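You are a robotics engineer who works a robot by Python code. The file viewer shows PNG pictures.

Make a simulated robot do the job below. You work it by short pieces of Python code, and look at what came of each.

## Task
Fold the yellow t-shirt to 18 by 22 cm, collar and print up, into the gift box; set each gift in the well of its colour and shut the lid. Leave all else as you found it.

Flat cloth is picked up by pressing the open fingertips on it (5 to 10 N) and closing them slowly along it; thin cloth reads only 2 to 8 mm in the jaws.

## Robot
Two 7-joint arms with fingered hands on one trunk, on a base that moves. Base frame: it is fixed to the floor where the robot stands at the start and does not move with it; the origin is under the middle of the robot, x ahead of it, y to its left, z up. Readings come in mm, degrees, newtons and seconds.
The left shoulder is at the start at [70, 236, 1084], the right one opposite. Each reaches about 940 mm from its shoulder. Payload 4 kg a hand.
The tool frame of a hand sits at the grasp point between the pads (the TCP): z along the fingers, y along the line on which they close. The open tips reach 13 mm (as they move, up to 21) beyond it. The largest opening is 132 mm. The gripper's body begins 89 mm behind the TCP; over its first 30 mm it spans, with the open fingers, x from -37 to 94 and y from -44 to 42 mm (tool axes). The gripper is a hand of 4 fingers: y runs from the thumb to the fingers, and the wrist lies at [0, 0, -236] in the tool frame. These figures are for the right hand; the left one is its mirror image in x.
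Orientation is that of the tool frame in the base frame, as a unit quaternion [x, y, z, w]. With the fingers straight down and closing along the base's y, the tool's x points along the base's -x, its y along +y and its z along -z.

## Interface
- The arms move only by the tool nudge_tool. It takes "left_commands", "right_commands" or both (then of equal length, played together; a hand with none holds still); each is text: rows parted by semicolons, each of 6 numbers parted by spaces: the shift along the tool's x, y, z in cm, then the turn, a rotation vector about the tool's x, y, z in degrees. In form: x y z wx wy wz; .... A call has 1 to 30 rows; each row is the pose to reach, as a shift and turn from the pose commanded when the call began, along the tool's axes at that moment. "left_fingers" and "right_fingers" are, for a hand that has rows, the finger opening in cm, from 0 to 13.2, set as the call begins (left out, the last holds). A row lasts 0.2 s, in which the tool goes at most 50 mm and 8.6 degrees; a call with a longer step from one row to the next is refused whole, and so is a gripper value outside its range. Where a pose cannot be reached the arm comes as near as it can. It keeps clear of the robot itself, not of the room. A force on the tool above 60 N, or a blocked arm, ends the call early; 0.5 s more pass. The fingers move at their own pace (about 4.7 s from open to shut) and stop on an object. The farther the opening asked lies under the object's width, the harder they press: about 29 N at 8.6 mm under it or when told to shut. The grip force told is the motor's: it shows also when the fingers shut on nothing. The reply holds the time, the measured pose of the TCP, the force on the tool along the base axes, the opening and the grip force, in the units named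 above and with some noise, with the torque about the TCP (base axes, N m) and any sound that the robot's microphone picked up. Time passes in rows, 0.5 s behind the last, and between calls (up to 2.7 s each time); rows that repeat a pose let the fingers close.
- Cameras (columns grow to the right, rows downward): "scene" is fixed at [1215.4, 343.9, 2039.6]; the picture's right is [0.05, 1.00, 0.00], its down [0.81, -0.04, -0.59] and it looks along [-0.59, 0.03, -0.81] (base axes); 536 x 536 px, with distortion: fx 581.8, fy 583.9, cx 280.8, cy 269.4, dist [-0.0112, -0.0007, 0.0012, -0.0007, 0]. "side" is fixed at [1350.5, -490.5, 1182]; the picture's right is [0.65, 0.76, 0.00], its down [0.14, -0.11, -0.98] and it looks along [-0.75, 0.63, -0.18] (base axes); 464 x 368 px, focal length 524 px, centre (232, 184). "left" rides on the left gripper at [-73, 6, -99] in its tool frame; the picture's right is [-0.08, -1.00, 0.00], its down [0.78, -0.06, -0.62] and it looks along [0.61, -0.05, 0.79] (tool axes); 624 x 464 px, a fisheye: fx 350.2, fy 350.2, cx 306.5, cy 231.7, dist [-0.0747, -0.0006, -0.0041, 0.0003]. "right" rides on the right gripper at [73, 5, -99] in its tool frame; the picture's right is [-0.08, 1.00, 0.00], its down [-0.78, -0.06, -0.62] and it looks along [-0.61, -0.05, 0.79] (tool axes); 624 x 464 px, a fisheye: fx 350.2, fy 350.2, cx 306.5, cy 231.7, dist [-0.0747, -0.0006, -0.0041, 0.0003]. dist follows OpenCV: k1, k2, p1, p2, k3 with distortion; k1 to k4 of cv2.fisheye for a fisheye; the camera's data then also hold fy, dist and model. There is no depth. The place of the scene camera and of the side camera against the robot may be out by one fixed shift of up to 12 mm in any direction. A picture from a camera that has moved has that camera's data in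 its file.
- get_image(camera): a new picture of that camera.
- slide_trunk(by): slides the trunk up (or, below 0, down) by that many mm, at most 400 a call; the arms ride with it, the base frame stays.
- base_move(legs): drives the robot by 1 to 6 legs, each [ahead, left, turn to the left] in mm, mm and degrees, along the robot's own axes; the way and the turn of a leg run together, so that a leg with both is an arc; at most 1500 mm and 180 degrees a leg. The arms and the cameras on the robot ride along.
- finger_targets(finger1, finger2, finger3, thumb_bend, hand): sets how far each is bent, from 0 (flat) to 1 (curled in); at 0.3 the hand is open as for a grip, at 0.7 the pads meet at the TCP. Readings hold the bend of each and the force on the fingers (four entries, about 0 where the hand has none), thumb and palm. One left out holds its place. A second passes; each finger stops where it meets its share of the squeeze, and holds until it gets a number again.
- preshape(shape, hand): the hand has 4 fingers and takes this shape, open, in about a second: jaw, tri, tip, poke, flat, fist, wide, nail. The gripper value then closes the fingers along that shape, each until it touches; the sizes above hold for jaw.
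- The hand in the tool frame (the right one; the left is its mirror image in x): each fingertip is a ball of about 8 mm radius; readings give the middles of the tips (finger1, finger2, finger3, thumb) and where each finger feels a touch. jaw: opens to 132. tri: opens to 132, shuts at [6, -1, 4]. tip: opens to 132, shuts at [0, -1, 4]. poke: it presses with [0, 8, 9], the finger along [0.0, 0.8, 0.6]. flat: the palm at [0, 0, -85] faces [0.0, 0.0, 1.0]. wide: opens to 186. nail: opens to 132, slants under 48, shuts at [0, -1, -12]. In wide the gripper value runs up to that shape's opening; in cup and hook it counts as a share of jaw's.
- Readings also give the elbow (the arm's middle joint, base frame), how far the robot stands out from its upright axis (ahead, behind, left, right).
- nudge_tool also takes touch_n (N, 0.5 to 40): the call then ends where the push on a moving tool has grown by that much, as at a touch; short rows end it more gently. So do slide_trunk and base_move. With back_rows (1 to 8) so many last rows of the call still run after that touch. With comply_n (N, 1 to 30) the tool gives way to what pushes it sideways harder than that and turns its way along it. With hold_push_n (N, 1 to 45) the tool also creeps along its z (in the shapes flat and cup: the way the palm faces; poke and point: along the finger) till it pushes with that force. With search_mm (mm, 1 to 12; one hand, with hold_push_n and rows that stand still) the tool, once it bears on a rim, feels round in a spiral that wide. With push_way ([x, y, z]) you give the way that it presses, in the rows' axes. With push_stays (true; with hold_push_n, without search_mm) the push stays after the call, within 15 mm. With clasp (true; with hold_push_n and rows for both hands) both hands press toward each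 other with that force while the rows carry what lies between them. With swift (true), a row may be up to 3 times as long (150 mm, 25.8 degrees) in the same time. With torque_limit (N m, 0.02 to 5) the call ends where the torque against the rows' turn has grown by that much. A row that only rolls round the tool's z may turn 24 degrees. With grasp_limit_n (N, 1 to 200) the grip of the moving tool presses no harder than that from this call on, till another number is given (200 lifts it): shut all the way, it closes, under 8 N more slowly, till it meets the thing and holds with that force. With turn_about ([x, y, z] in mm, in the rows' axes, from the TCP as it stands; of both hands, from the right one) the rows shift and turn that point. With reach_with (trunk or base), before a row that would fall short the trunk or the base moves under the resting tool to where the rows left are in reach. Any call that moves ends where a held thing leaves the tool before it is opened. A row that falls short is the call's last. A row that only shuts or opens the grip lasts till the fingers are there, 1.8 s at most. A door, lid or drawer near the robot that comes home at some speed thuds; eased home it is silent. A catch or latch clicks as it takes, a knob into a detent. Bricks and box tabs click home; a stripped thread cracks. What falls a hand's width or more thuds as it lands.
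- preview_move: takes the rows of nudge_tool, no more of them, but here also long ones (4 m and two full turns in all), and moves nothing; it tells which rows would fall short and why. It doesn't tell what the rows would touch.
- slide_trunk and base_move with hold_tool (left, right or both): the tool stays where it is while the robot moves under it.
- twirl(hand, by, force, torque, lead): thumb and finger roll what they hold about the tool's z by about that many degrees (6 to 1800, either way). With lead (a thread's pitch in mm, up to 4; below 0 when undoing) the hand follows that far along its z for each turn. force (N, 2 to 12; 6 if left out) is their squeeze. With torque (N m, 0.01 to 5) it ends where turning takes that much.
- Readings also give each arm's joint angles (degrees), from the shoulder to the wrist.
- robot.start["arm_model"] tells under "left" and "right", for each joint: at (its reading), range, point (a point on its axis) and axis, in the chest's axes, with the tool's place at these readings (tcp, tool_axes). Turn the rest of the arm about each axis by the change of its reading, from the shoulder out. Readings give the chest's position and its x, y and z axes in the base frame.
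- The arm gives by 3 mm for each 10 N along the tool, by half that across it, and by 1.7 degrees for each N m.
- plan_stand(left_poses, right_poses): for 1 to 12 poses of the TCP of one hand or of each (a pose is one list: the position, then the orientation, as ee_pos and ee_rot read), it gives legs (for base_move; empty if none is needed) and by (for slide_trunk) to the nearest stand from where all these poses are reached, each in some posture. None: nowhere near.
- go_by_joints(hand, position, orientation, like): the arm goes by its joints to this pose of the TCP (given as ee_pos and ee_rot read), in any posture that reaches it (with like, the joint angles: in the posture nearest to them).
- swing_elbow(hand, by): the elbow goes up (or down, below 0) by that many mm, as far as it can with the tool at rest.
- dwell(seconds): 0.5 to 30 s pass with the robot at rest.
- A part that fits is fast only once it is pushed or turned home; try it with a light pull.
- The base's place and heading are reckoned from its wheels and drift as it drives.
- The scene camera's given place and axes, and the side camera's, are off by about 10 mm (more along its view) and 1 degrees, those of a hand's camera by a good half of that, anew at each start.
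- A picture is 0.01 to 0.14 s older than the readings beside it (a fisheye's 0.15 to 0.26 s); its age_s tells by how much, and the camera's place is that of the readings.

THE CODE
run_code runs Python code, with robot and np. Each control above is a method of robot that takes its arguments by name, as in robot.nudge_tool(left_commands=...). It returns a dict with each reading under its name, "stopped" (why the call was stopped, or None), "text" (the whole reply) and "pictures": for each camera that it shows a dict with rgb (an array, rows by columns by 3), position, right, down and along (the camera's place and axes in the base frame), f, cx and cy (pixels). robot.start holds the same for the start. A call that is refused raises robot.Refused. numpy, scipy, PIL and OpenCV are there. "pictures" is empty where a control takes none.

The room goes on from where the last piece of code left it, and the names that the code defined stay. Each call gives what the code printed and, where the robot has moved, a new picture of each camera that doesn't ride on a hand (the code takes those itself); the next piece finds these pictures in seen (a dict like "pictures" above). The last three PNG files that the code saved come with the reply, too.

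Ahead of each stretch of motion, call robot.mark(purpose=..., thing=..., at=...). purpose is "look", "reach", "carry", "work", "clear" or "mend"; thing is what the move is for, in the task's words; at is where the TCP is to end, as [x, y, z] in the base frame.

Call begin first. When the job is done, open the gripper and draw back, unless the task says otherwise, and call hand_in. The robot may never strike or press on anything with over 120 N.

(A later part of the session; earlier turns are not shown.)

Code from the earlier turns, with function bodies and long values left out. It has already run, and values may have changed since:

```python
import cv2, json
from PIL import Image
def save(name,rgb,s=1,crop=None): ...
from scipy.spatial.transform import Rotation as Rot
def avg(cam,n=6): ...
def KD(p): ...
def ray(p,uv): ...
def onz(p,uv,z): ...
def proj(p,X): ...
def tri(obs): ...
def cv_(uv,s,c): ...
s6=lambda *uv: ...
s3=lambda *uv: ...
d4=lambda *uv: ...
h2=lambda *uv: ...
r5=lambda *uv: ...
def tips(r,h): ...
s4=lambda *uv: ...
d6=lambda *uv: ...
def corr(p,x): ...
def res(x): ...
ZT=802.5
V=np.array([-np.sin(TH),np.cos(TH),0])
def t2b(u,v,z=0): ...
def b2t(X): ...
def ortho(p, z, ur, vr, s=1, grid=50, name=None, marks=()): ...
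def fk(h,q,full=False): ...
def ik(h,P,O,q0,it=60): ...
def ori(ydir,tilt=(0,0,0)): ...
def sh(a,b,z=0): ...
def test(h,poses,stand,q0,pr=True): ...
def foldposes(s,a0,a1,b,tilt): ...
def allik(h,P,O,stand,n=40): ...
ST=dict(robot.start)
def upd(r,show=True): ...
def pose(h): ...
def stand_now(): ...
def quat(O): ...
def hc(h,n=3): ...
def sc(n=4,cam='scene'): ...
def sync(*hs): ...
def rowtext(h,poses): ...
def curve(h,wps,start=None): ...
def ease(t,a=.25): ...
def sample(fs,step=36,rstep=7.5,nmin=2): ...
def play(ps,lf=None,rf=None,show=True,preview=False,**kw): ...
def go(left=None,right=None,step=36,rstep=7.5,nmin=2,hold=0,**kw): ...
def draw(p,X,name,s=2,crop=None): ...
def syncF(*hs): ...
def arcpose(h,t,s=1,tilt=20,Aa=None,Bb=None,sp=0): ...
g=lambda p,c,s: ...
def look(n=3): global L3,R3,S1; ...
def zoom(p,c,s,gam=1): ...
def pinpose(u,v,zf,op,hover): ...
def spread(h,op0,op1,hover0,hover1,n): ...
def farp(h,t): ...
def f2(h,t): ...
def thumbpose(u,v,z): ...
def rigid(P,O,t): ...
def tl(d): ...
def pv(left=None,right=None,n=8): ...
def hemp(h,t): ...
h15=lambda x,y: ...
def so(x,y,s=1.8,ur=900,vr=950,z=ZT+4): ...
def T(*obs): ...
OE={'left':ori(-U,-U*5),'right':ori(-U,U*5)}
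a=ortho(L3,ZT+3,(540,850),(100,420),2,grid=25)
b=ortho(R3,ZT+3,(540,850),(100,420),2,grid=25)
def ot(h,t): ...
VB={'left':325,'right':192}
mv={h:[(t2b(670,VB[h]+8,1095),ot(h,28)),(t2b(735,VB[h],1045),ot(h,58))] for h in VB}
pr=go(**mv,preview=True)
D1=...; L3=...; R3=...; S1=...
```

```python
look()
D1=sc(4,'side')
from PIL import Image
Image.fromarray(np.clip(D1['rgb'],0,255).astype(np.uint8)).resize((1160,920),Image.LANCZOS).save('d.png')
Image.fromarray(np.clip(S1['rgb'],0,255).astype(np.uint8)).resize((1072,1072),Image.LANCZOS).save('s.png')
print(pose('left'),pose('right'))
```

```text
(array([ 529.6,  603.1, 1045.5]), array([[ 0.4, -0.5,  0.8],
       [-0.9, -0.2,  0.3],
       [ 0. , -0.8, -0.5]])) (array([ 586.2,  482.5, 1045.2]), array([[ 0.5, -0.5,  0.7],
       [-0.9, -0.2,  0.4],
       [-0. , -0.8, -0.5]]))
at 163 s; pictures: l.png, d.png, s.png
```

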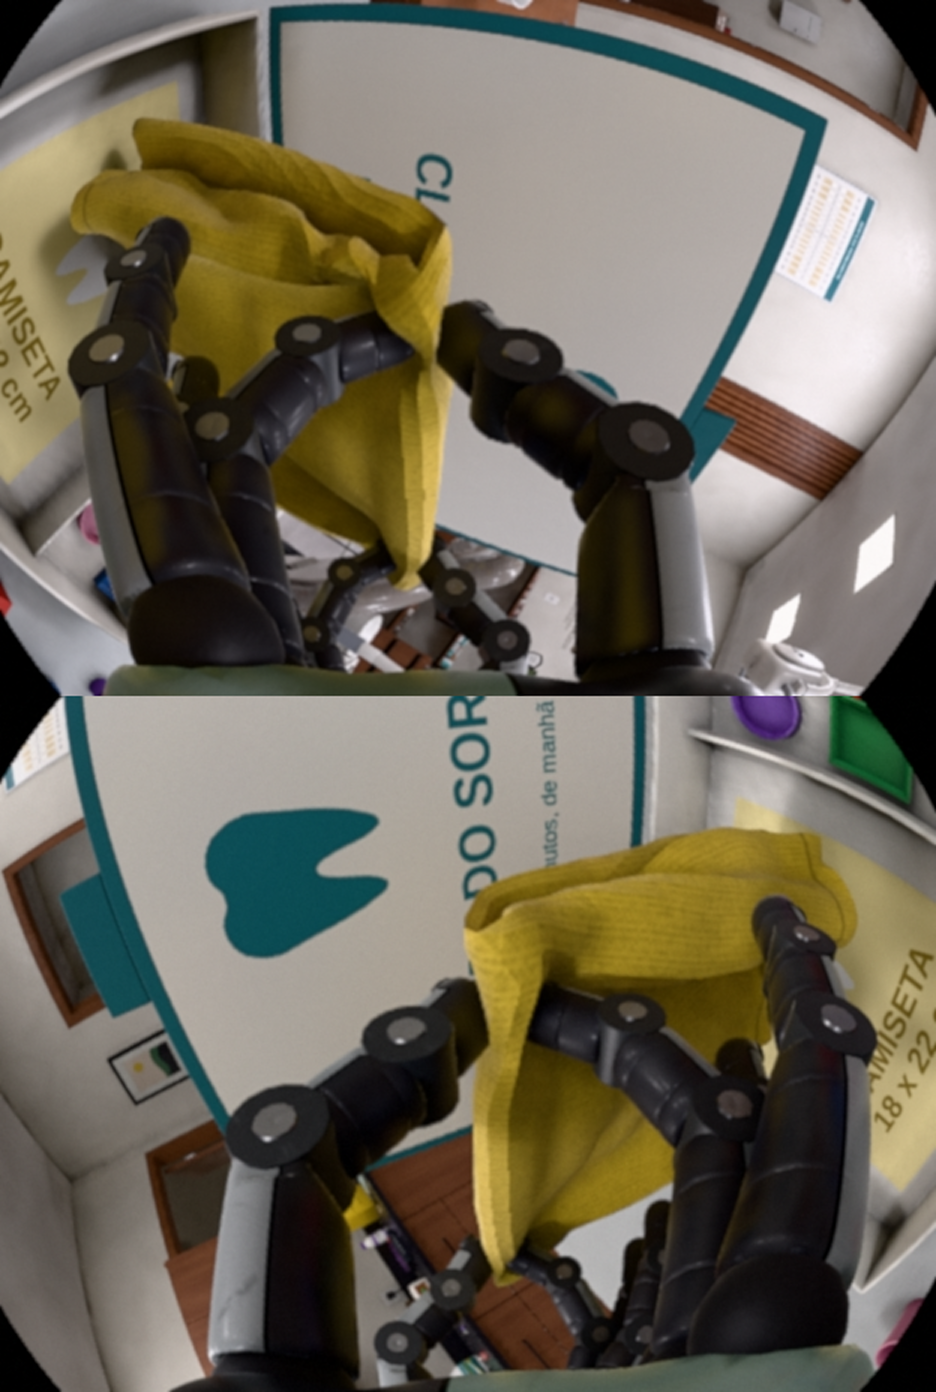

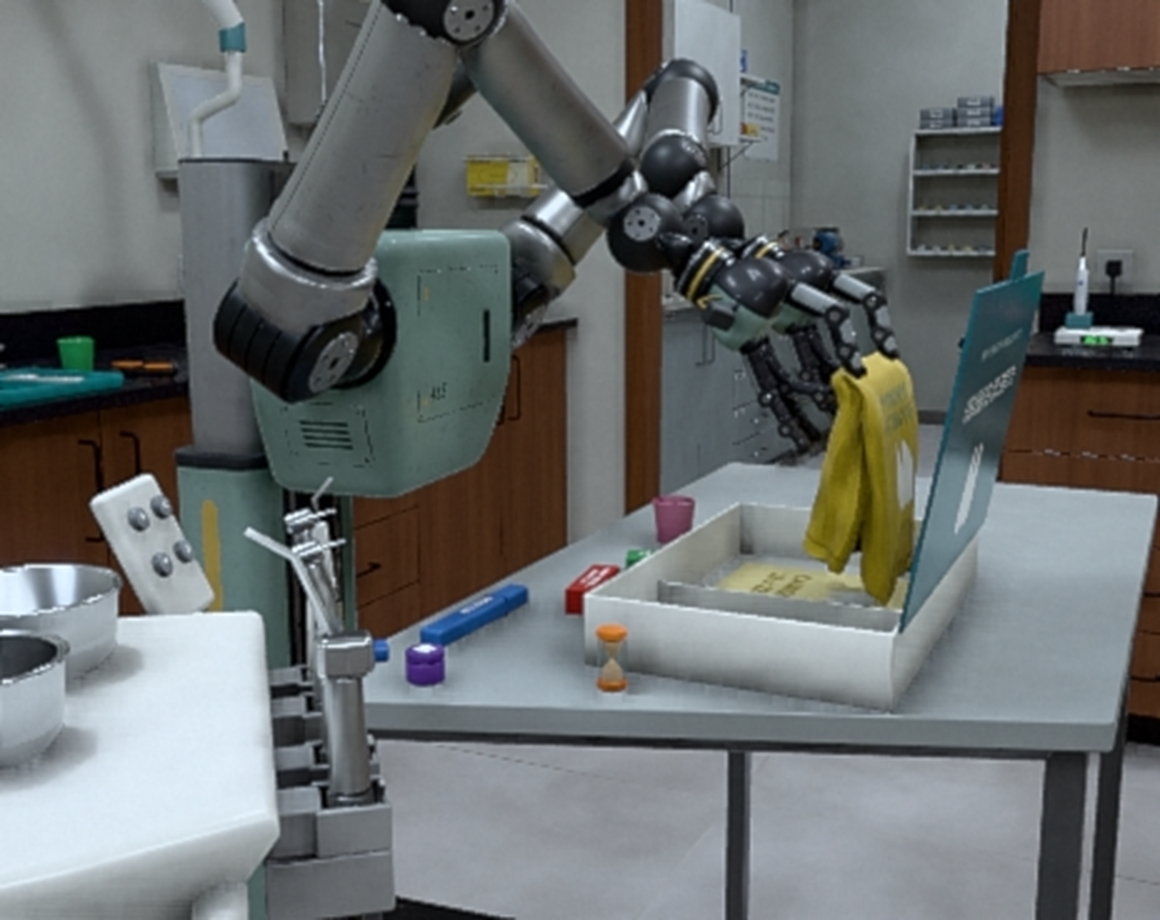

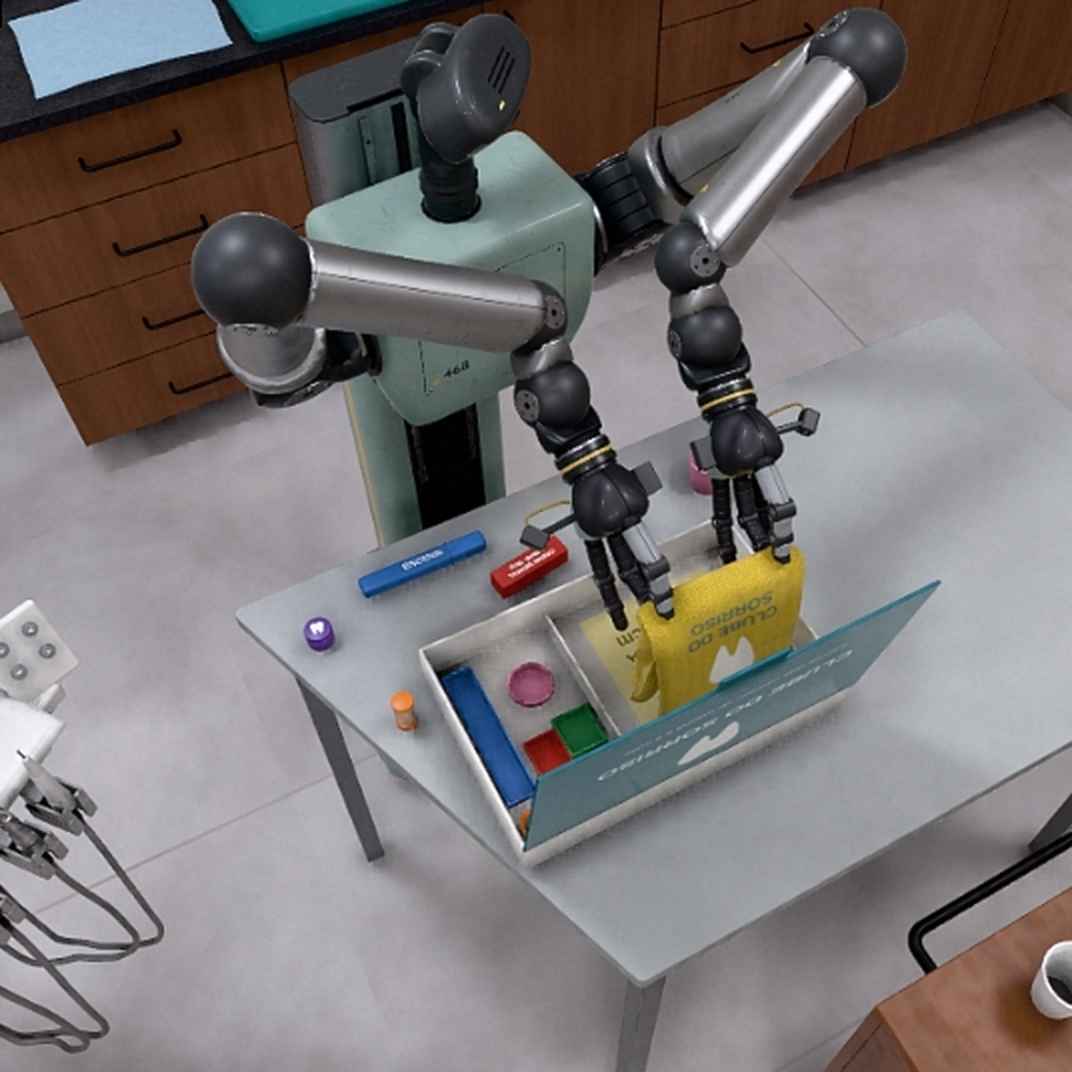

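```python
for h in('left','right'): print(h,ST[h+'_fingertips'],[ (k,v) for k,v in ST.items() if k.startswith(h) and ('bend' in k or 'joint' in k)])
VB={'left':327,'right':194}
def W(h,u,z,t): return (t2b(u,VB[h],z),ot(h,t))
path1=[(772,1036,60),(783,1018,60),(780,998,60)]
print(pv([W('left',*p) for p in path1],[W('right',*p) for p in path1]))
path2=[(760,980,55),(720,965,40),(680,943,20),(646,912,6),(612,868,0)]
print(pv([W('left',*p) for p in path1+path2],[W('right',*p) for p in path1+path2],n=14))
```

```text
left [[-22.8, 78.2, 4.4], [0.0, 17.5, 2.3], [23.3, 78.7, 3.9], [0.0, -1.3, 1.4]] [('left_bend', [0.26, 0.66, 0.26, 0.7]), ('left_joint angles', [145.1, 29.0, -119.2, 131.7, -58.0, -22.7, 2.6]), ("left joints allow a turn about the tool's z of", [180.0, -170.0])]
right [[23.5, 80.3, 3.3], [-0.1, 17.3, 1.2], [-23.3, 77.9, 4.6], [-0.4, -2.6, 2.9]] [('right_bend', [0.25, 0.66, 0.27, 0.7]), ('right_joint angles', [147.5, 13.9, -117.1, 128.6, -67.8, -17.5, 24.2]), ("right joints allow a turn about the tool's z of", [150.0, -200.0])]
every row is in reach
every row is in reach
at 163 s; pictures: scene, side
```

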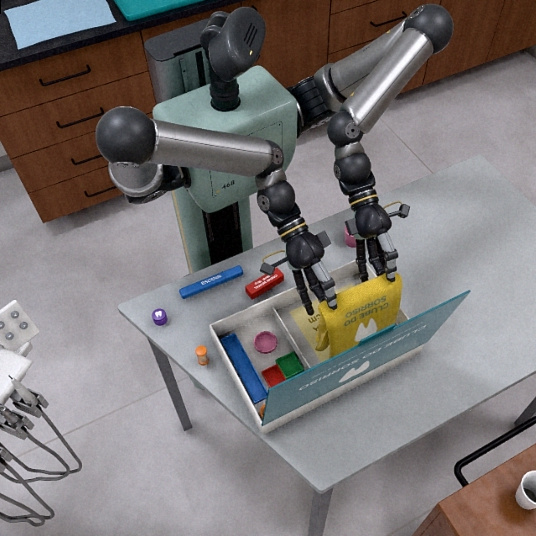

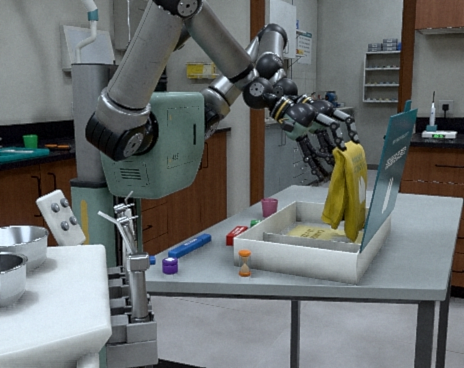

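```python
robot.mark(purpose='carry',thing='folded yellow t-shirt into the gift box',at=list(t2b(780,260,1000)))
path1=[(768,1037,60),(780,1020,60),(778,1000,60)]
r=go([W('left',*p) for p in path1],[W('right',*p) for p in path1],step=22)
def shots():
    global D1
    look(); D1=sc(4,'side')
    Image.fromarray(zoom(D1,(220,90,430,300),4.5,.8)).save('d.png')
    Image.fromarray(zoom(S1,(140,190,490,450),3,.9)).save('s.png')
shots()
```

```text
t 164.6 stopped None
  left [ 777.8  325.2 1000.7] F [-0.1 -0.6  0. ] w 9.6 g 28.8 q [ 136.   28. -123.  127.  -52.  -33.   -4.]
  right [ 777.9  191.4 1000.1] F [1.  0.7 2.9] w 8.4 g 28.5 q [ 140.   11. -123.  124.  -64.  -28.   22.]
at 165 s; pictures: scene, side, l.png, d.png, s.png
```

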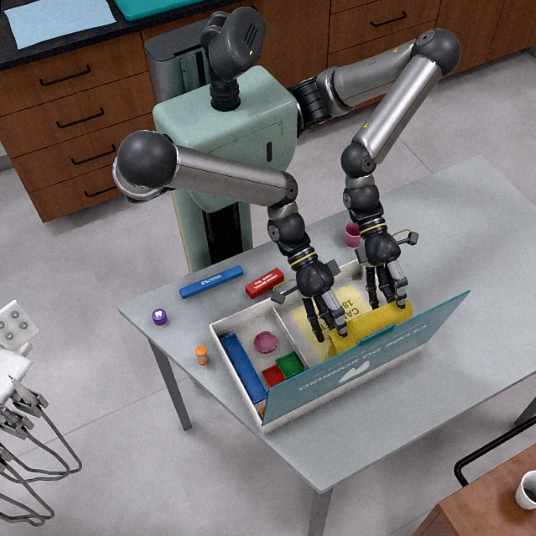

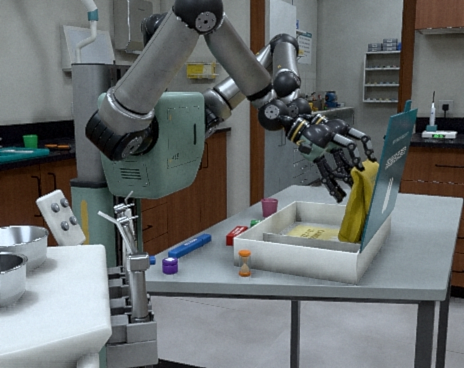

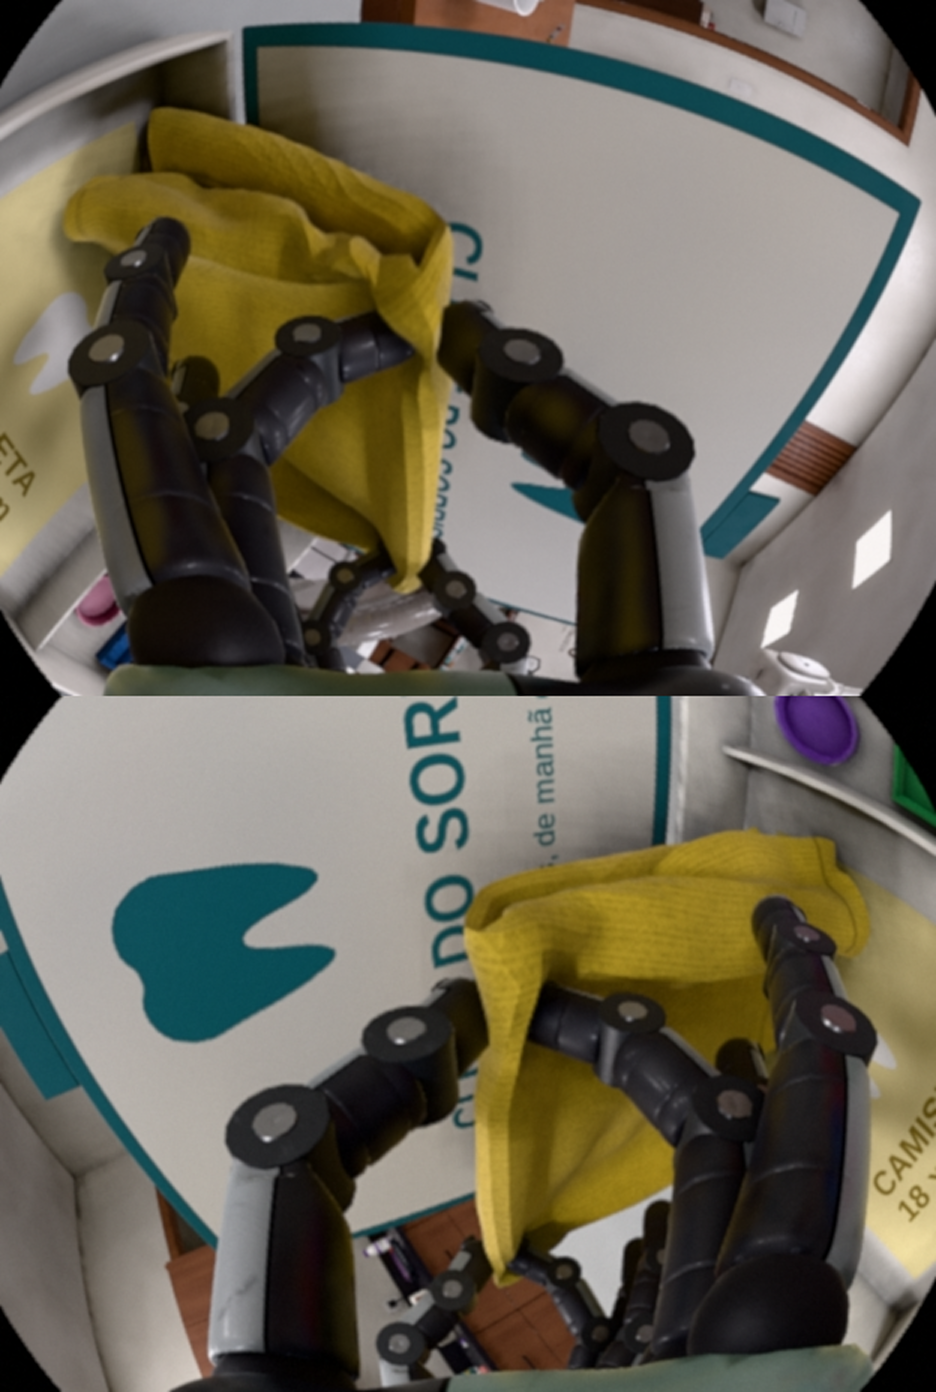

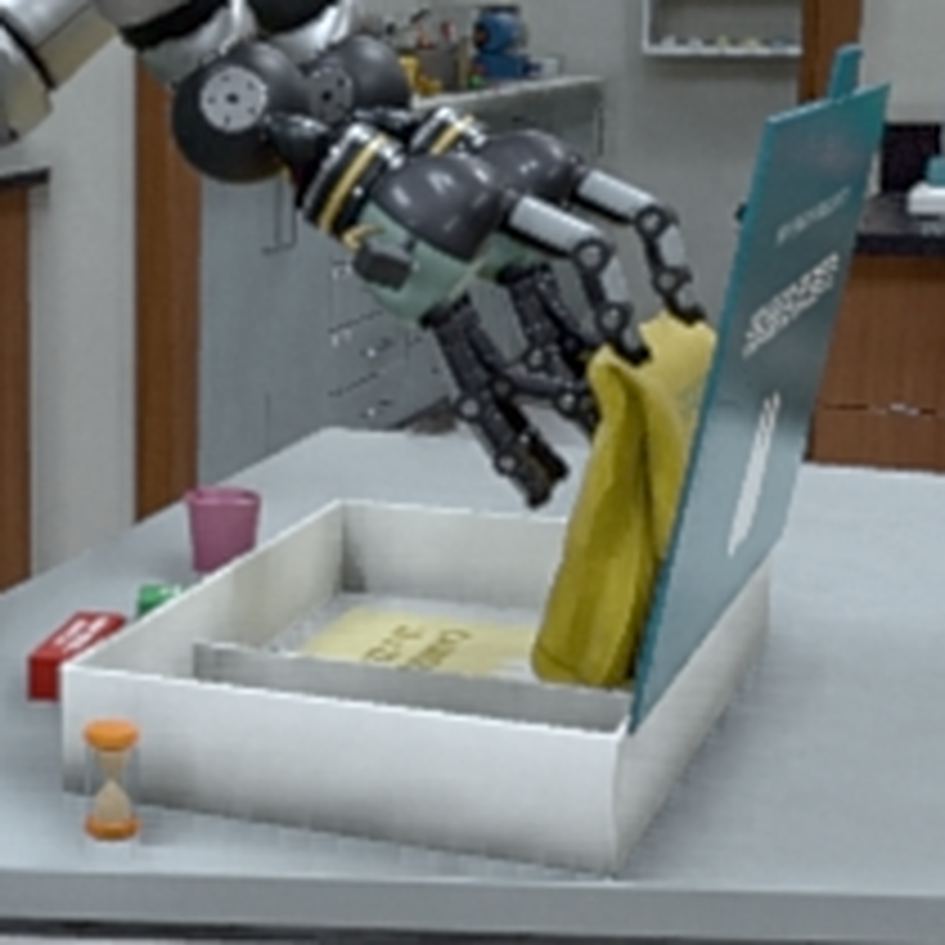

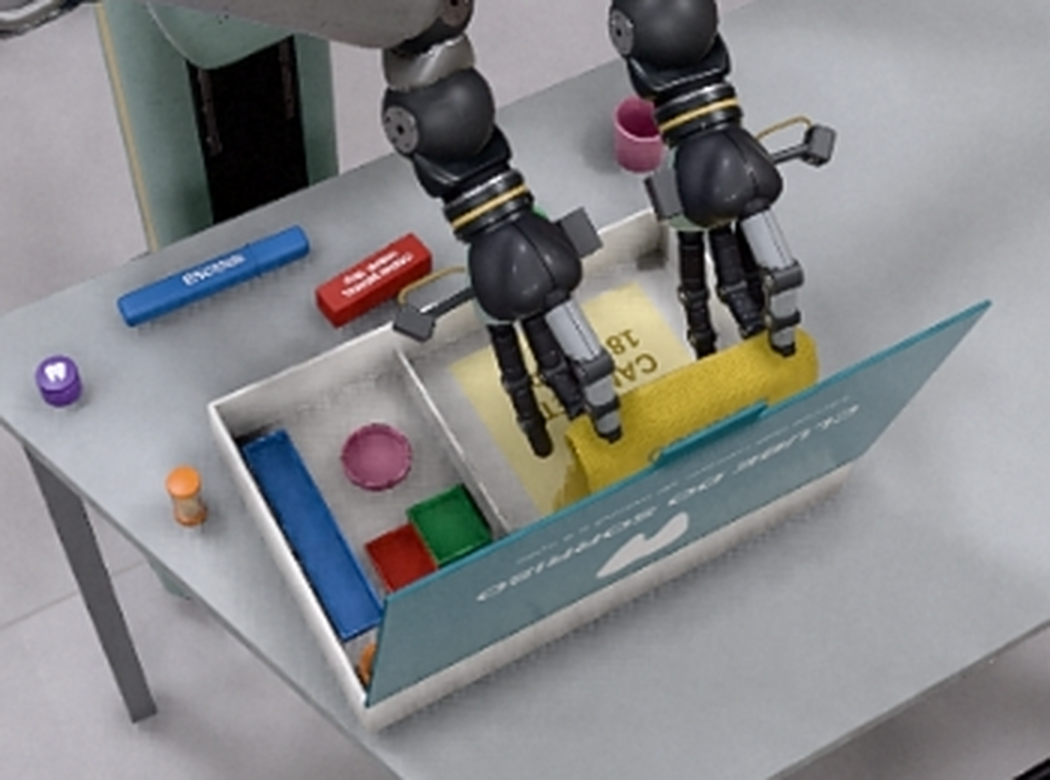

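```python
print(h15(150,120),h15(835,845))
for nm,p,uv in[('Lcollar',L3,(152,113)),('Lcollar2',L3,(148,165)),('Lhem',L3,(68,215)),('Rcollar',R3,(833,842)),('Rhem',R3,(866,930)),('Rbulge',R3,(750,832))]:
    print(nm,[b2t(onz(p,h15(*uv),z)) for z in(806,820,835)])
a=ortho(L3,806,(540,860),(100,420),1.7); b=ortho(R3,806,(540,860),(100,420),1.7)
Image.fromarray(np.hstack([a,b])).save('o.png')
```

```text
(99.83333333333333, 79.83333333333333) (556.5, 99.16666666666667)
Lcollar [array([806.5, 353.2, 806. ]), array([799.7, 356.7, 820. ]), array([792.5, 360.4, 835. ])]
Lcollar2 [array([799.5, 326.7, 806. ]), array([793.2, 331.7, 820. ]), array([786.4, 337.1, 835. ])]
Lhem [array([748.4, 325.3, 806. ]), array([745.1, 330.4, 820. ]), array([741.5, 335.9, 835. ])]
Rcollar [array([770.1, 170.9, 806. ]), array([765.6, 167.4, 820. ]), array([760.9, 163.6, 835. ])]
Rhem [array([741. , 203.2, 806. ]), array([738.3, 197.8, 820. ]), array([735.4, 191.9, 835. ])]
Rbulge [array([818.9, 187.4, 806. ]), array([811.6, 182.9, 820. ]), array([803.7, 178.1, 835. ])]
at 165 s; pictures: o.png
```

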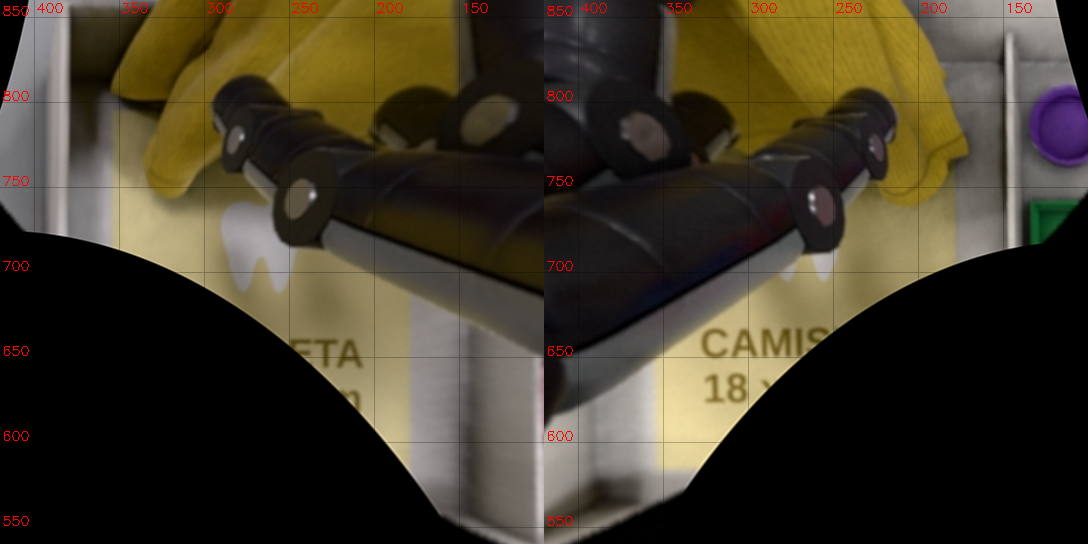

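```python
robot.mark(purpose='carry',thing='folded yellow t-shirt into the gift box',at=list(t2b(680,260,943)))
path2=[(756,984,55),(720,967,42),(682,944,22)]
r=go([W('left',*p) for p in path2],[W('right',*p) for p in path2],step=28)
shots()
a=ortho(L3,812,(540,860),(100,420),1.7); b=ortho(R3,812,(540,860),(100,420),1.7)
Image.fromarray(np.hstack([a,b])).save('o.png')
```

```text
t 167.5 stopped None
  left [681.9 325.8 944.8] F [ 0.3 -0.1  0. ] w 9.2 g 28.9 q [ 137.   28. -118.  121.  -58.   11.   -4.]
  right [681.5 192.5 943.8] F [0.9 0.2 0.8] w 8.0 g 29.1 q [ 137.   19. -116.  119.  -61.   12.   13.]
at 168 s; pictures: scene, side, d.png, s.png, o.png
```

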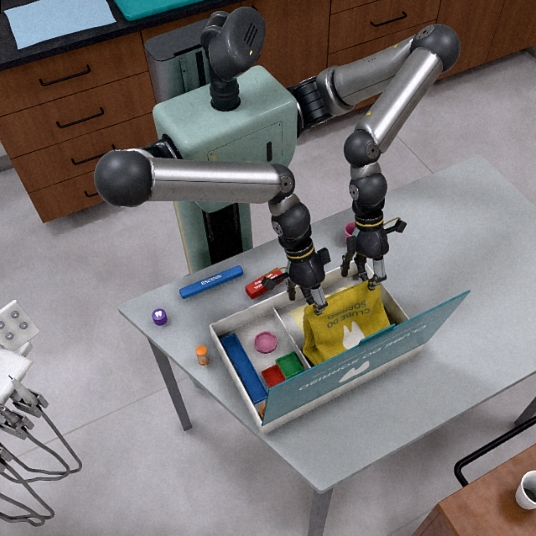

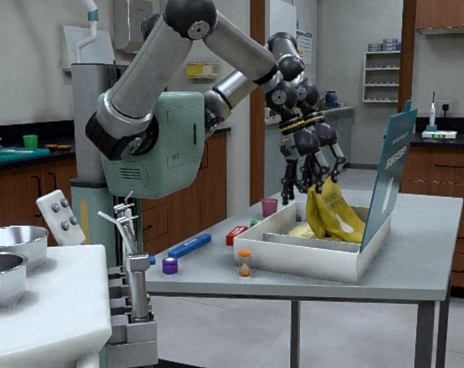

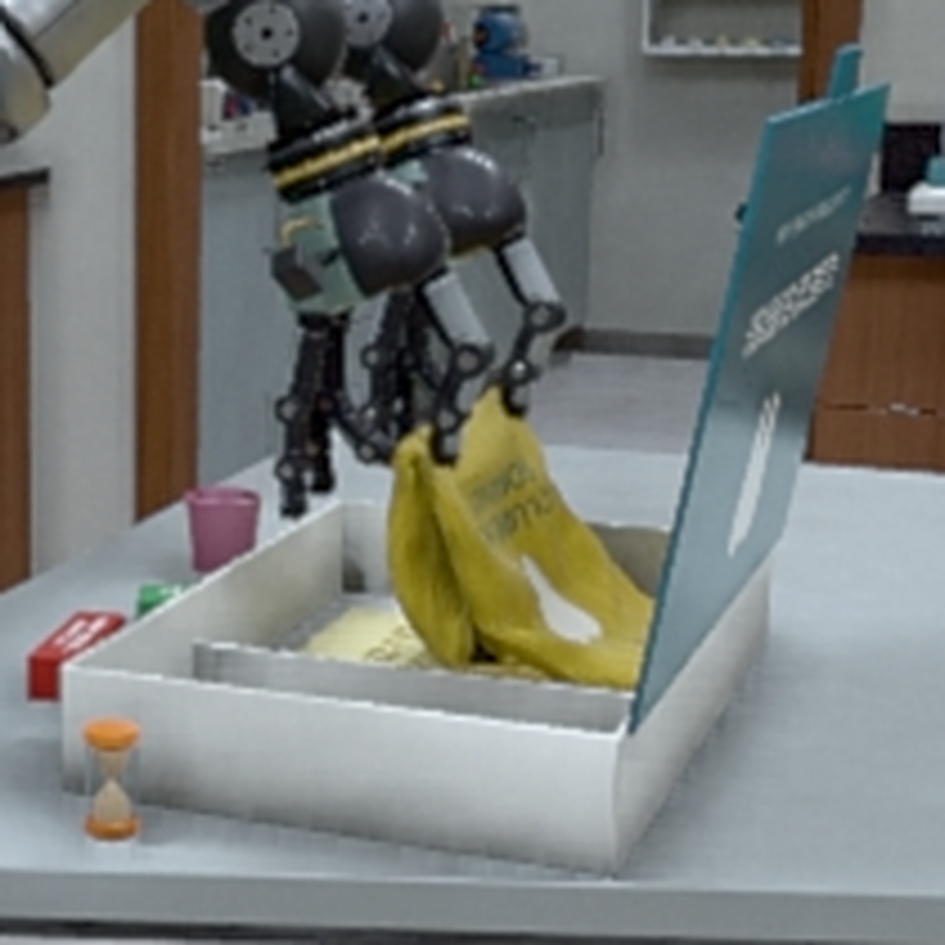

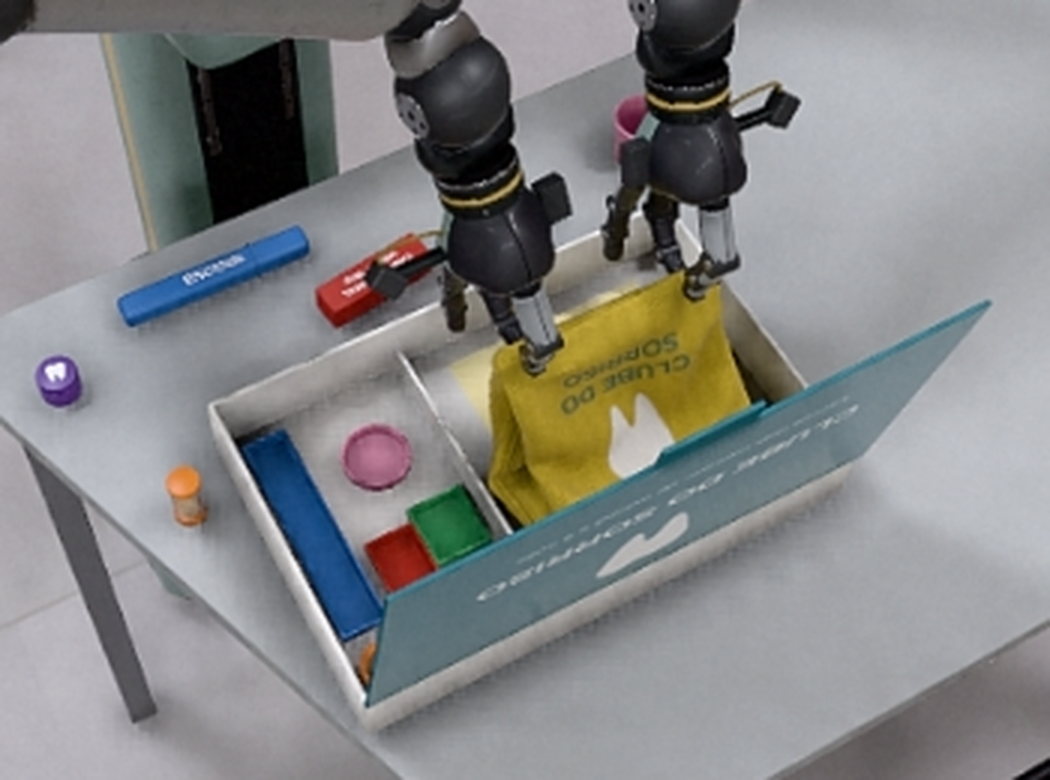

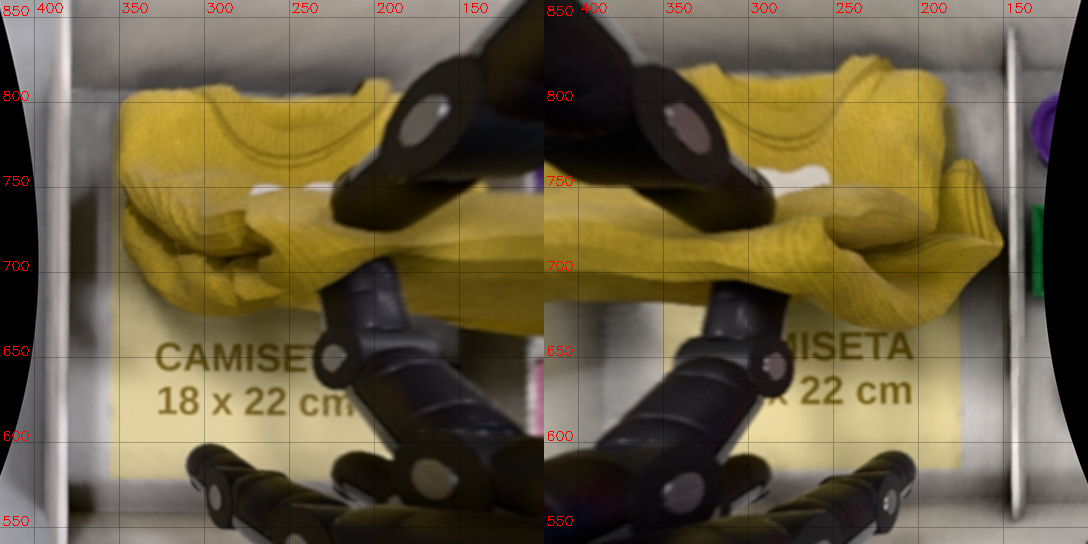

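View l.png

```text
The path l.png is not an absolute path, it should start with `/`. Maybe you meant /l.png?
```

```python
import os; print(os.getcwd())
Image.fromarray(np.vstack([zoom(L3,(110,30,510,330),2.5,.8),zoom(R3,(110,30,510,330),2.5,.8)])).save('z.png')
```

```text
/workdir/runs/start0
at 168 s; pictures: z.png
```

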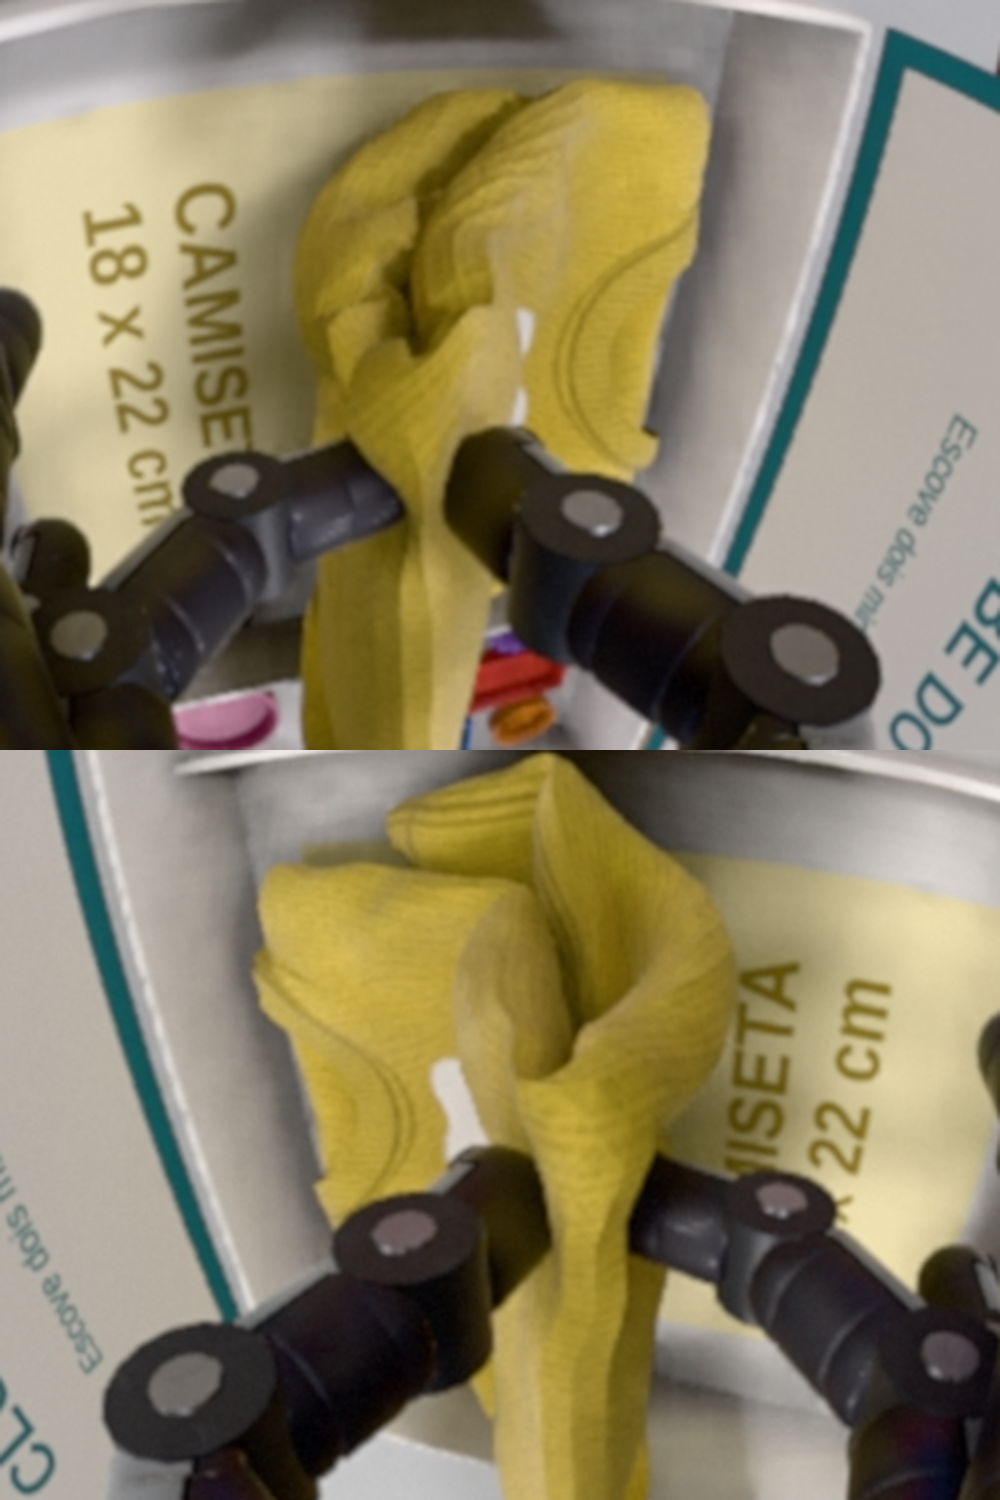

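```python
robot.mark(purpose='carry',thing='folded yellow t-shirt into the gift box',at=list(t2b(606,260,868)))
path3=[(648,917,7),(622,890,1),(607,868,0)]
r=go([W('left',*p) for p in path3],[W('right',*p) for p in path3],step=24)
def shots2(z=815):
    shots()
    a=ortho(L3,z,(540,860),(100,420),1.7); b=ortho(R3,z,(540,860),(100,420),1.7)
    Image.fromarray(np.hstack([a,b])).save('o.png')
    Image.fromarray(cv2.resize(np.vstack([L3['rgb'],R3['rgb']]),None,fx=1.5,fy=1.5,interpolation=cv2.INTER_CUBIC)).save('l.png')
shots2()
```

```text
t 169.5 stopped None
  left [606.5 325.8 868.4] F [ 0.2  0.1 -0.4] w 8.8 g 29.2 q [ 129.   27. -120.  120.  -58.   25.   -3.]
  right [606.5 192.  867.5] F [1.  0.1 0.1] w 7.2 g 28.9 q [ 127.   20. -116.  119.  -57.   24.   14.]
at 171 s; pictures: scene, side, s.png, o.png, l.png
```

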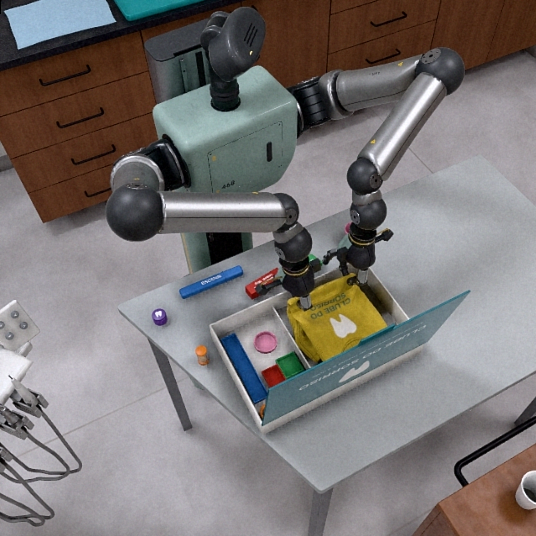

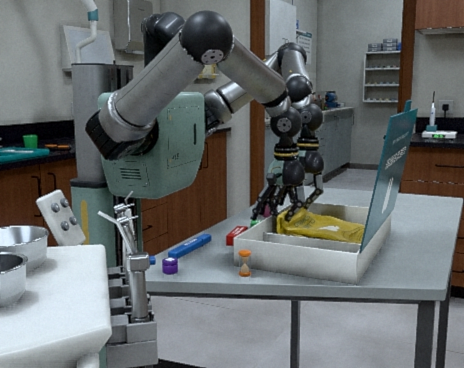

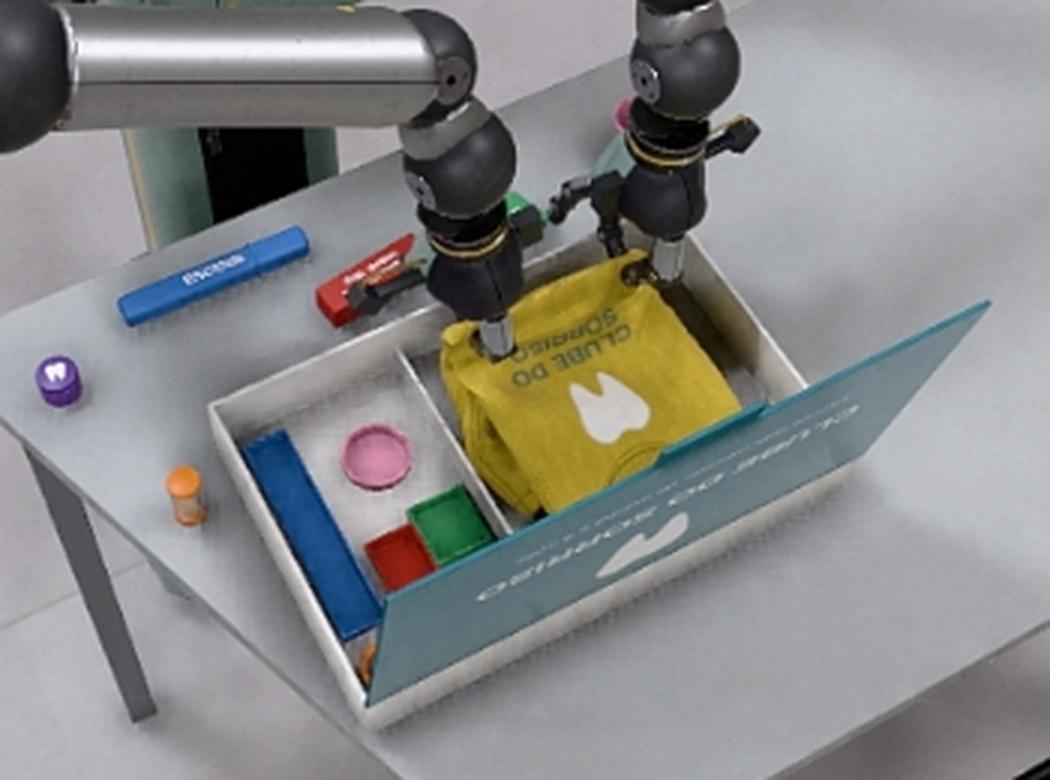

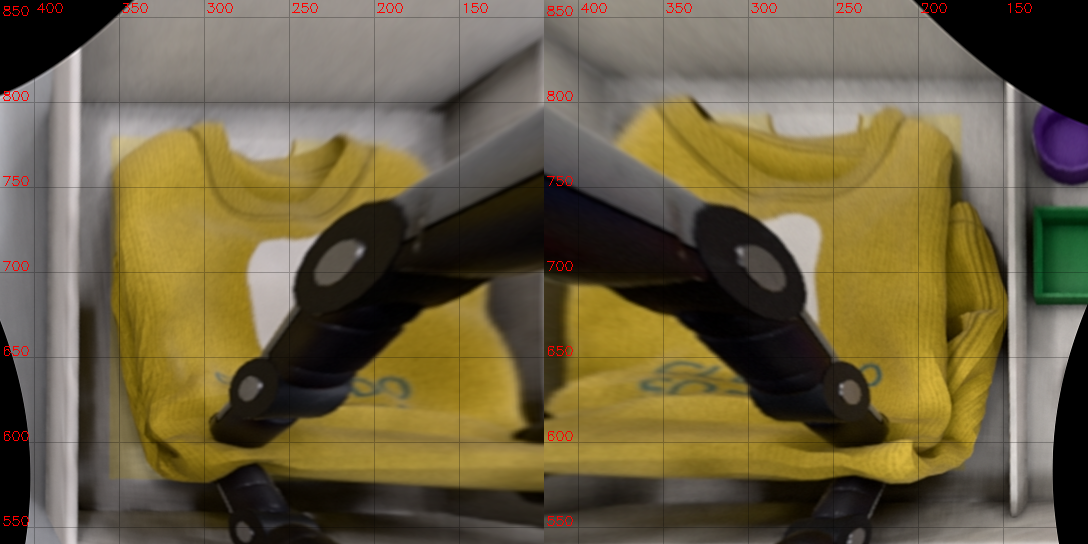

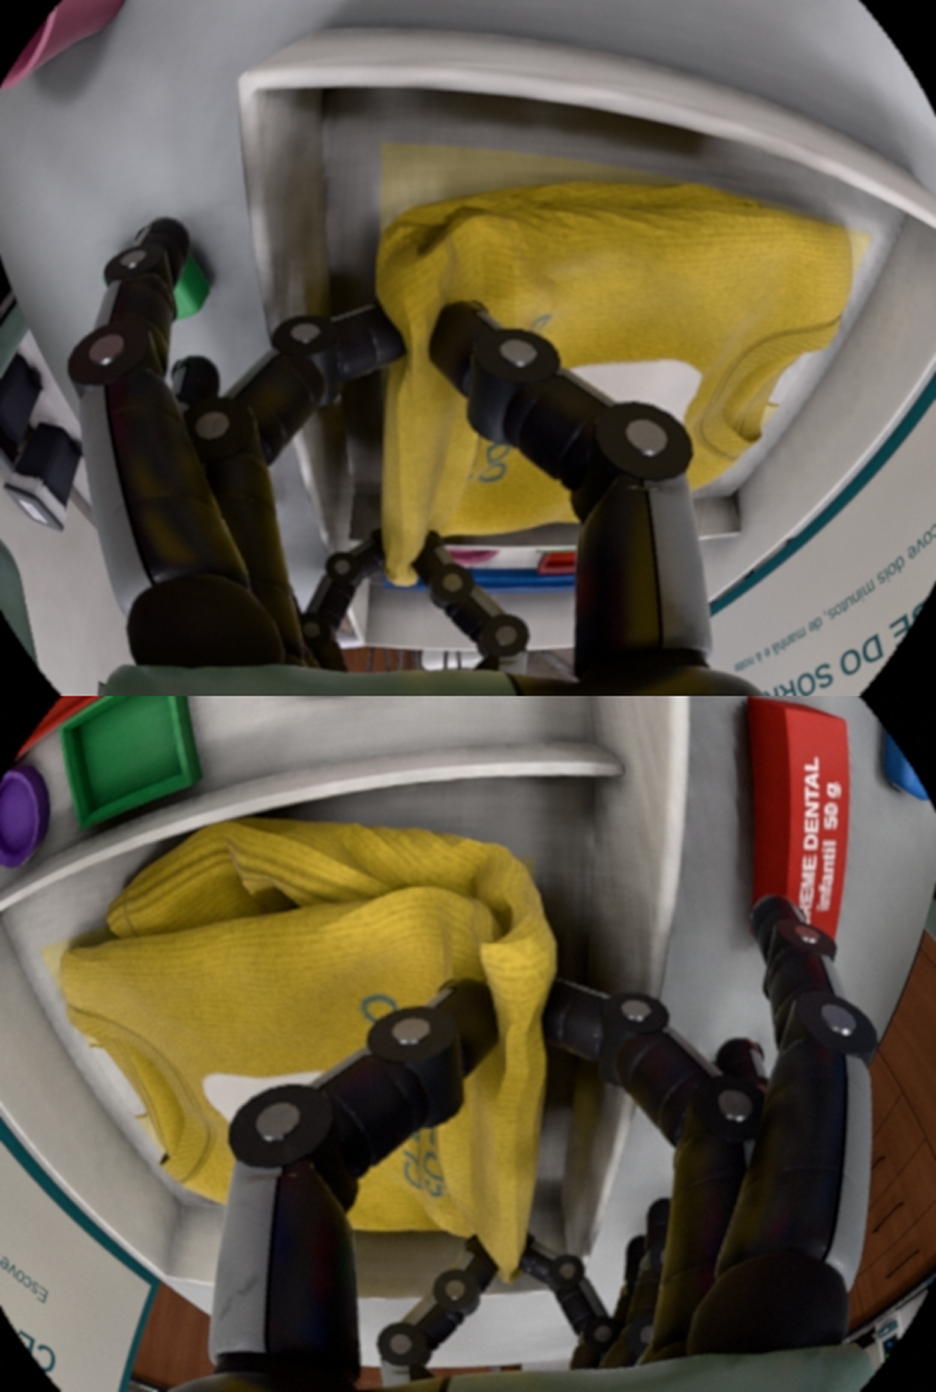

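```python
robot.mark(purpose='clear',thing='folded yellow t-shirt',at=list(t2b(625,260,930)))
r=play({h:[W(h,606,865,0),W(h,606,863,0),W(h,606,863,0),W(h,606,863,0),W(h,606,864,0)] for h in('left','right')},lf=30,rf=30)
r=go([W('left',610,895,0),W('left',640,935,0)],[W('right',610,895,0),W('right',640,935,0)],step=24)
shots2()
```

```text
t 172.6 stopped None
  left [606.  326.1 864.7] F [0.6 0.1 0. ] w 29.6 g 0.0 q [ 129.   27. -120.  120.  -58.   24.   -3.]
  right [605.9 192.4 863.8] F [ 0.6  0.1 -0.4] w 30.0 g 0.0 q [ 127.   20. -116.  119.  -57.   23.   14.]
t 174.8 stopped None
  left [640.  325.6 935.5] F [ 0.1 -0.2 -0.1] w 29.6 g 0.1 q [ 135.   25. -119.  111.  -62.   35.   -9.]
  right [639.8 192.5 934.3] F [ 0.7 -0.1  0. ] w 29.6 g 0.0 q [ 133.   20. -115.  110.  -61.   34.    7.]
at 175 s; pictures: scene, side, s.png, o.png, l.png
```

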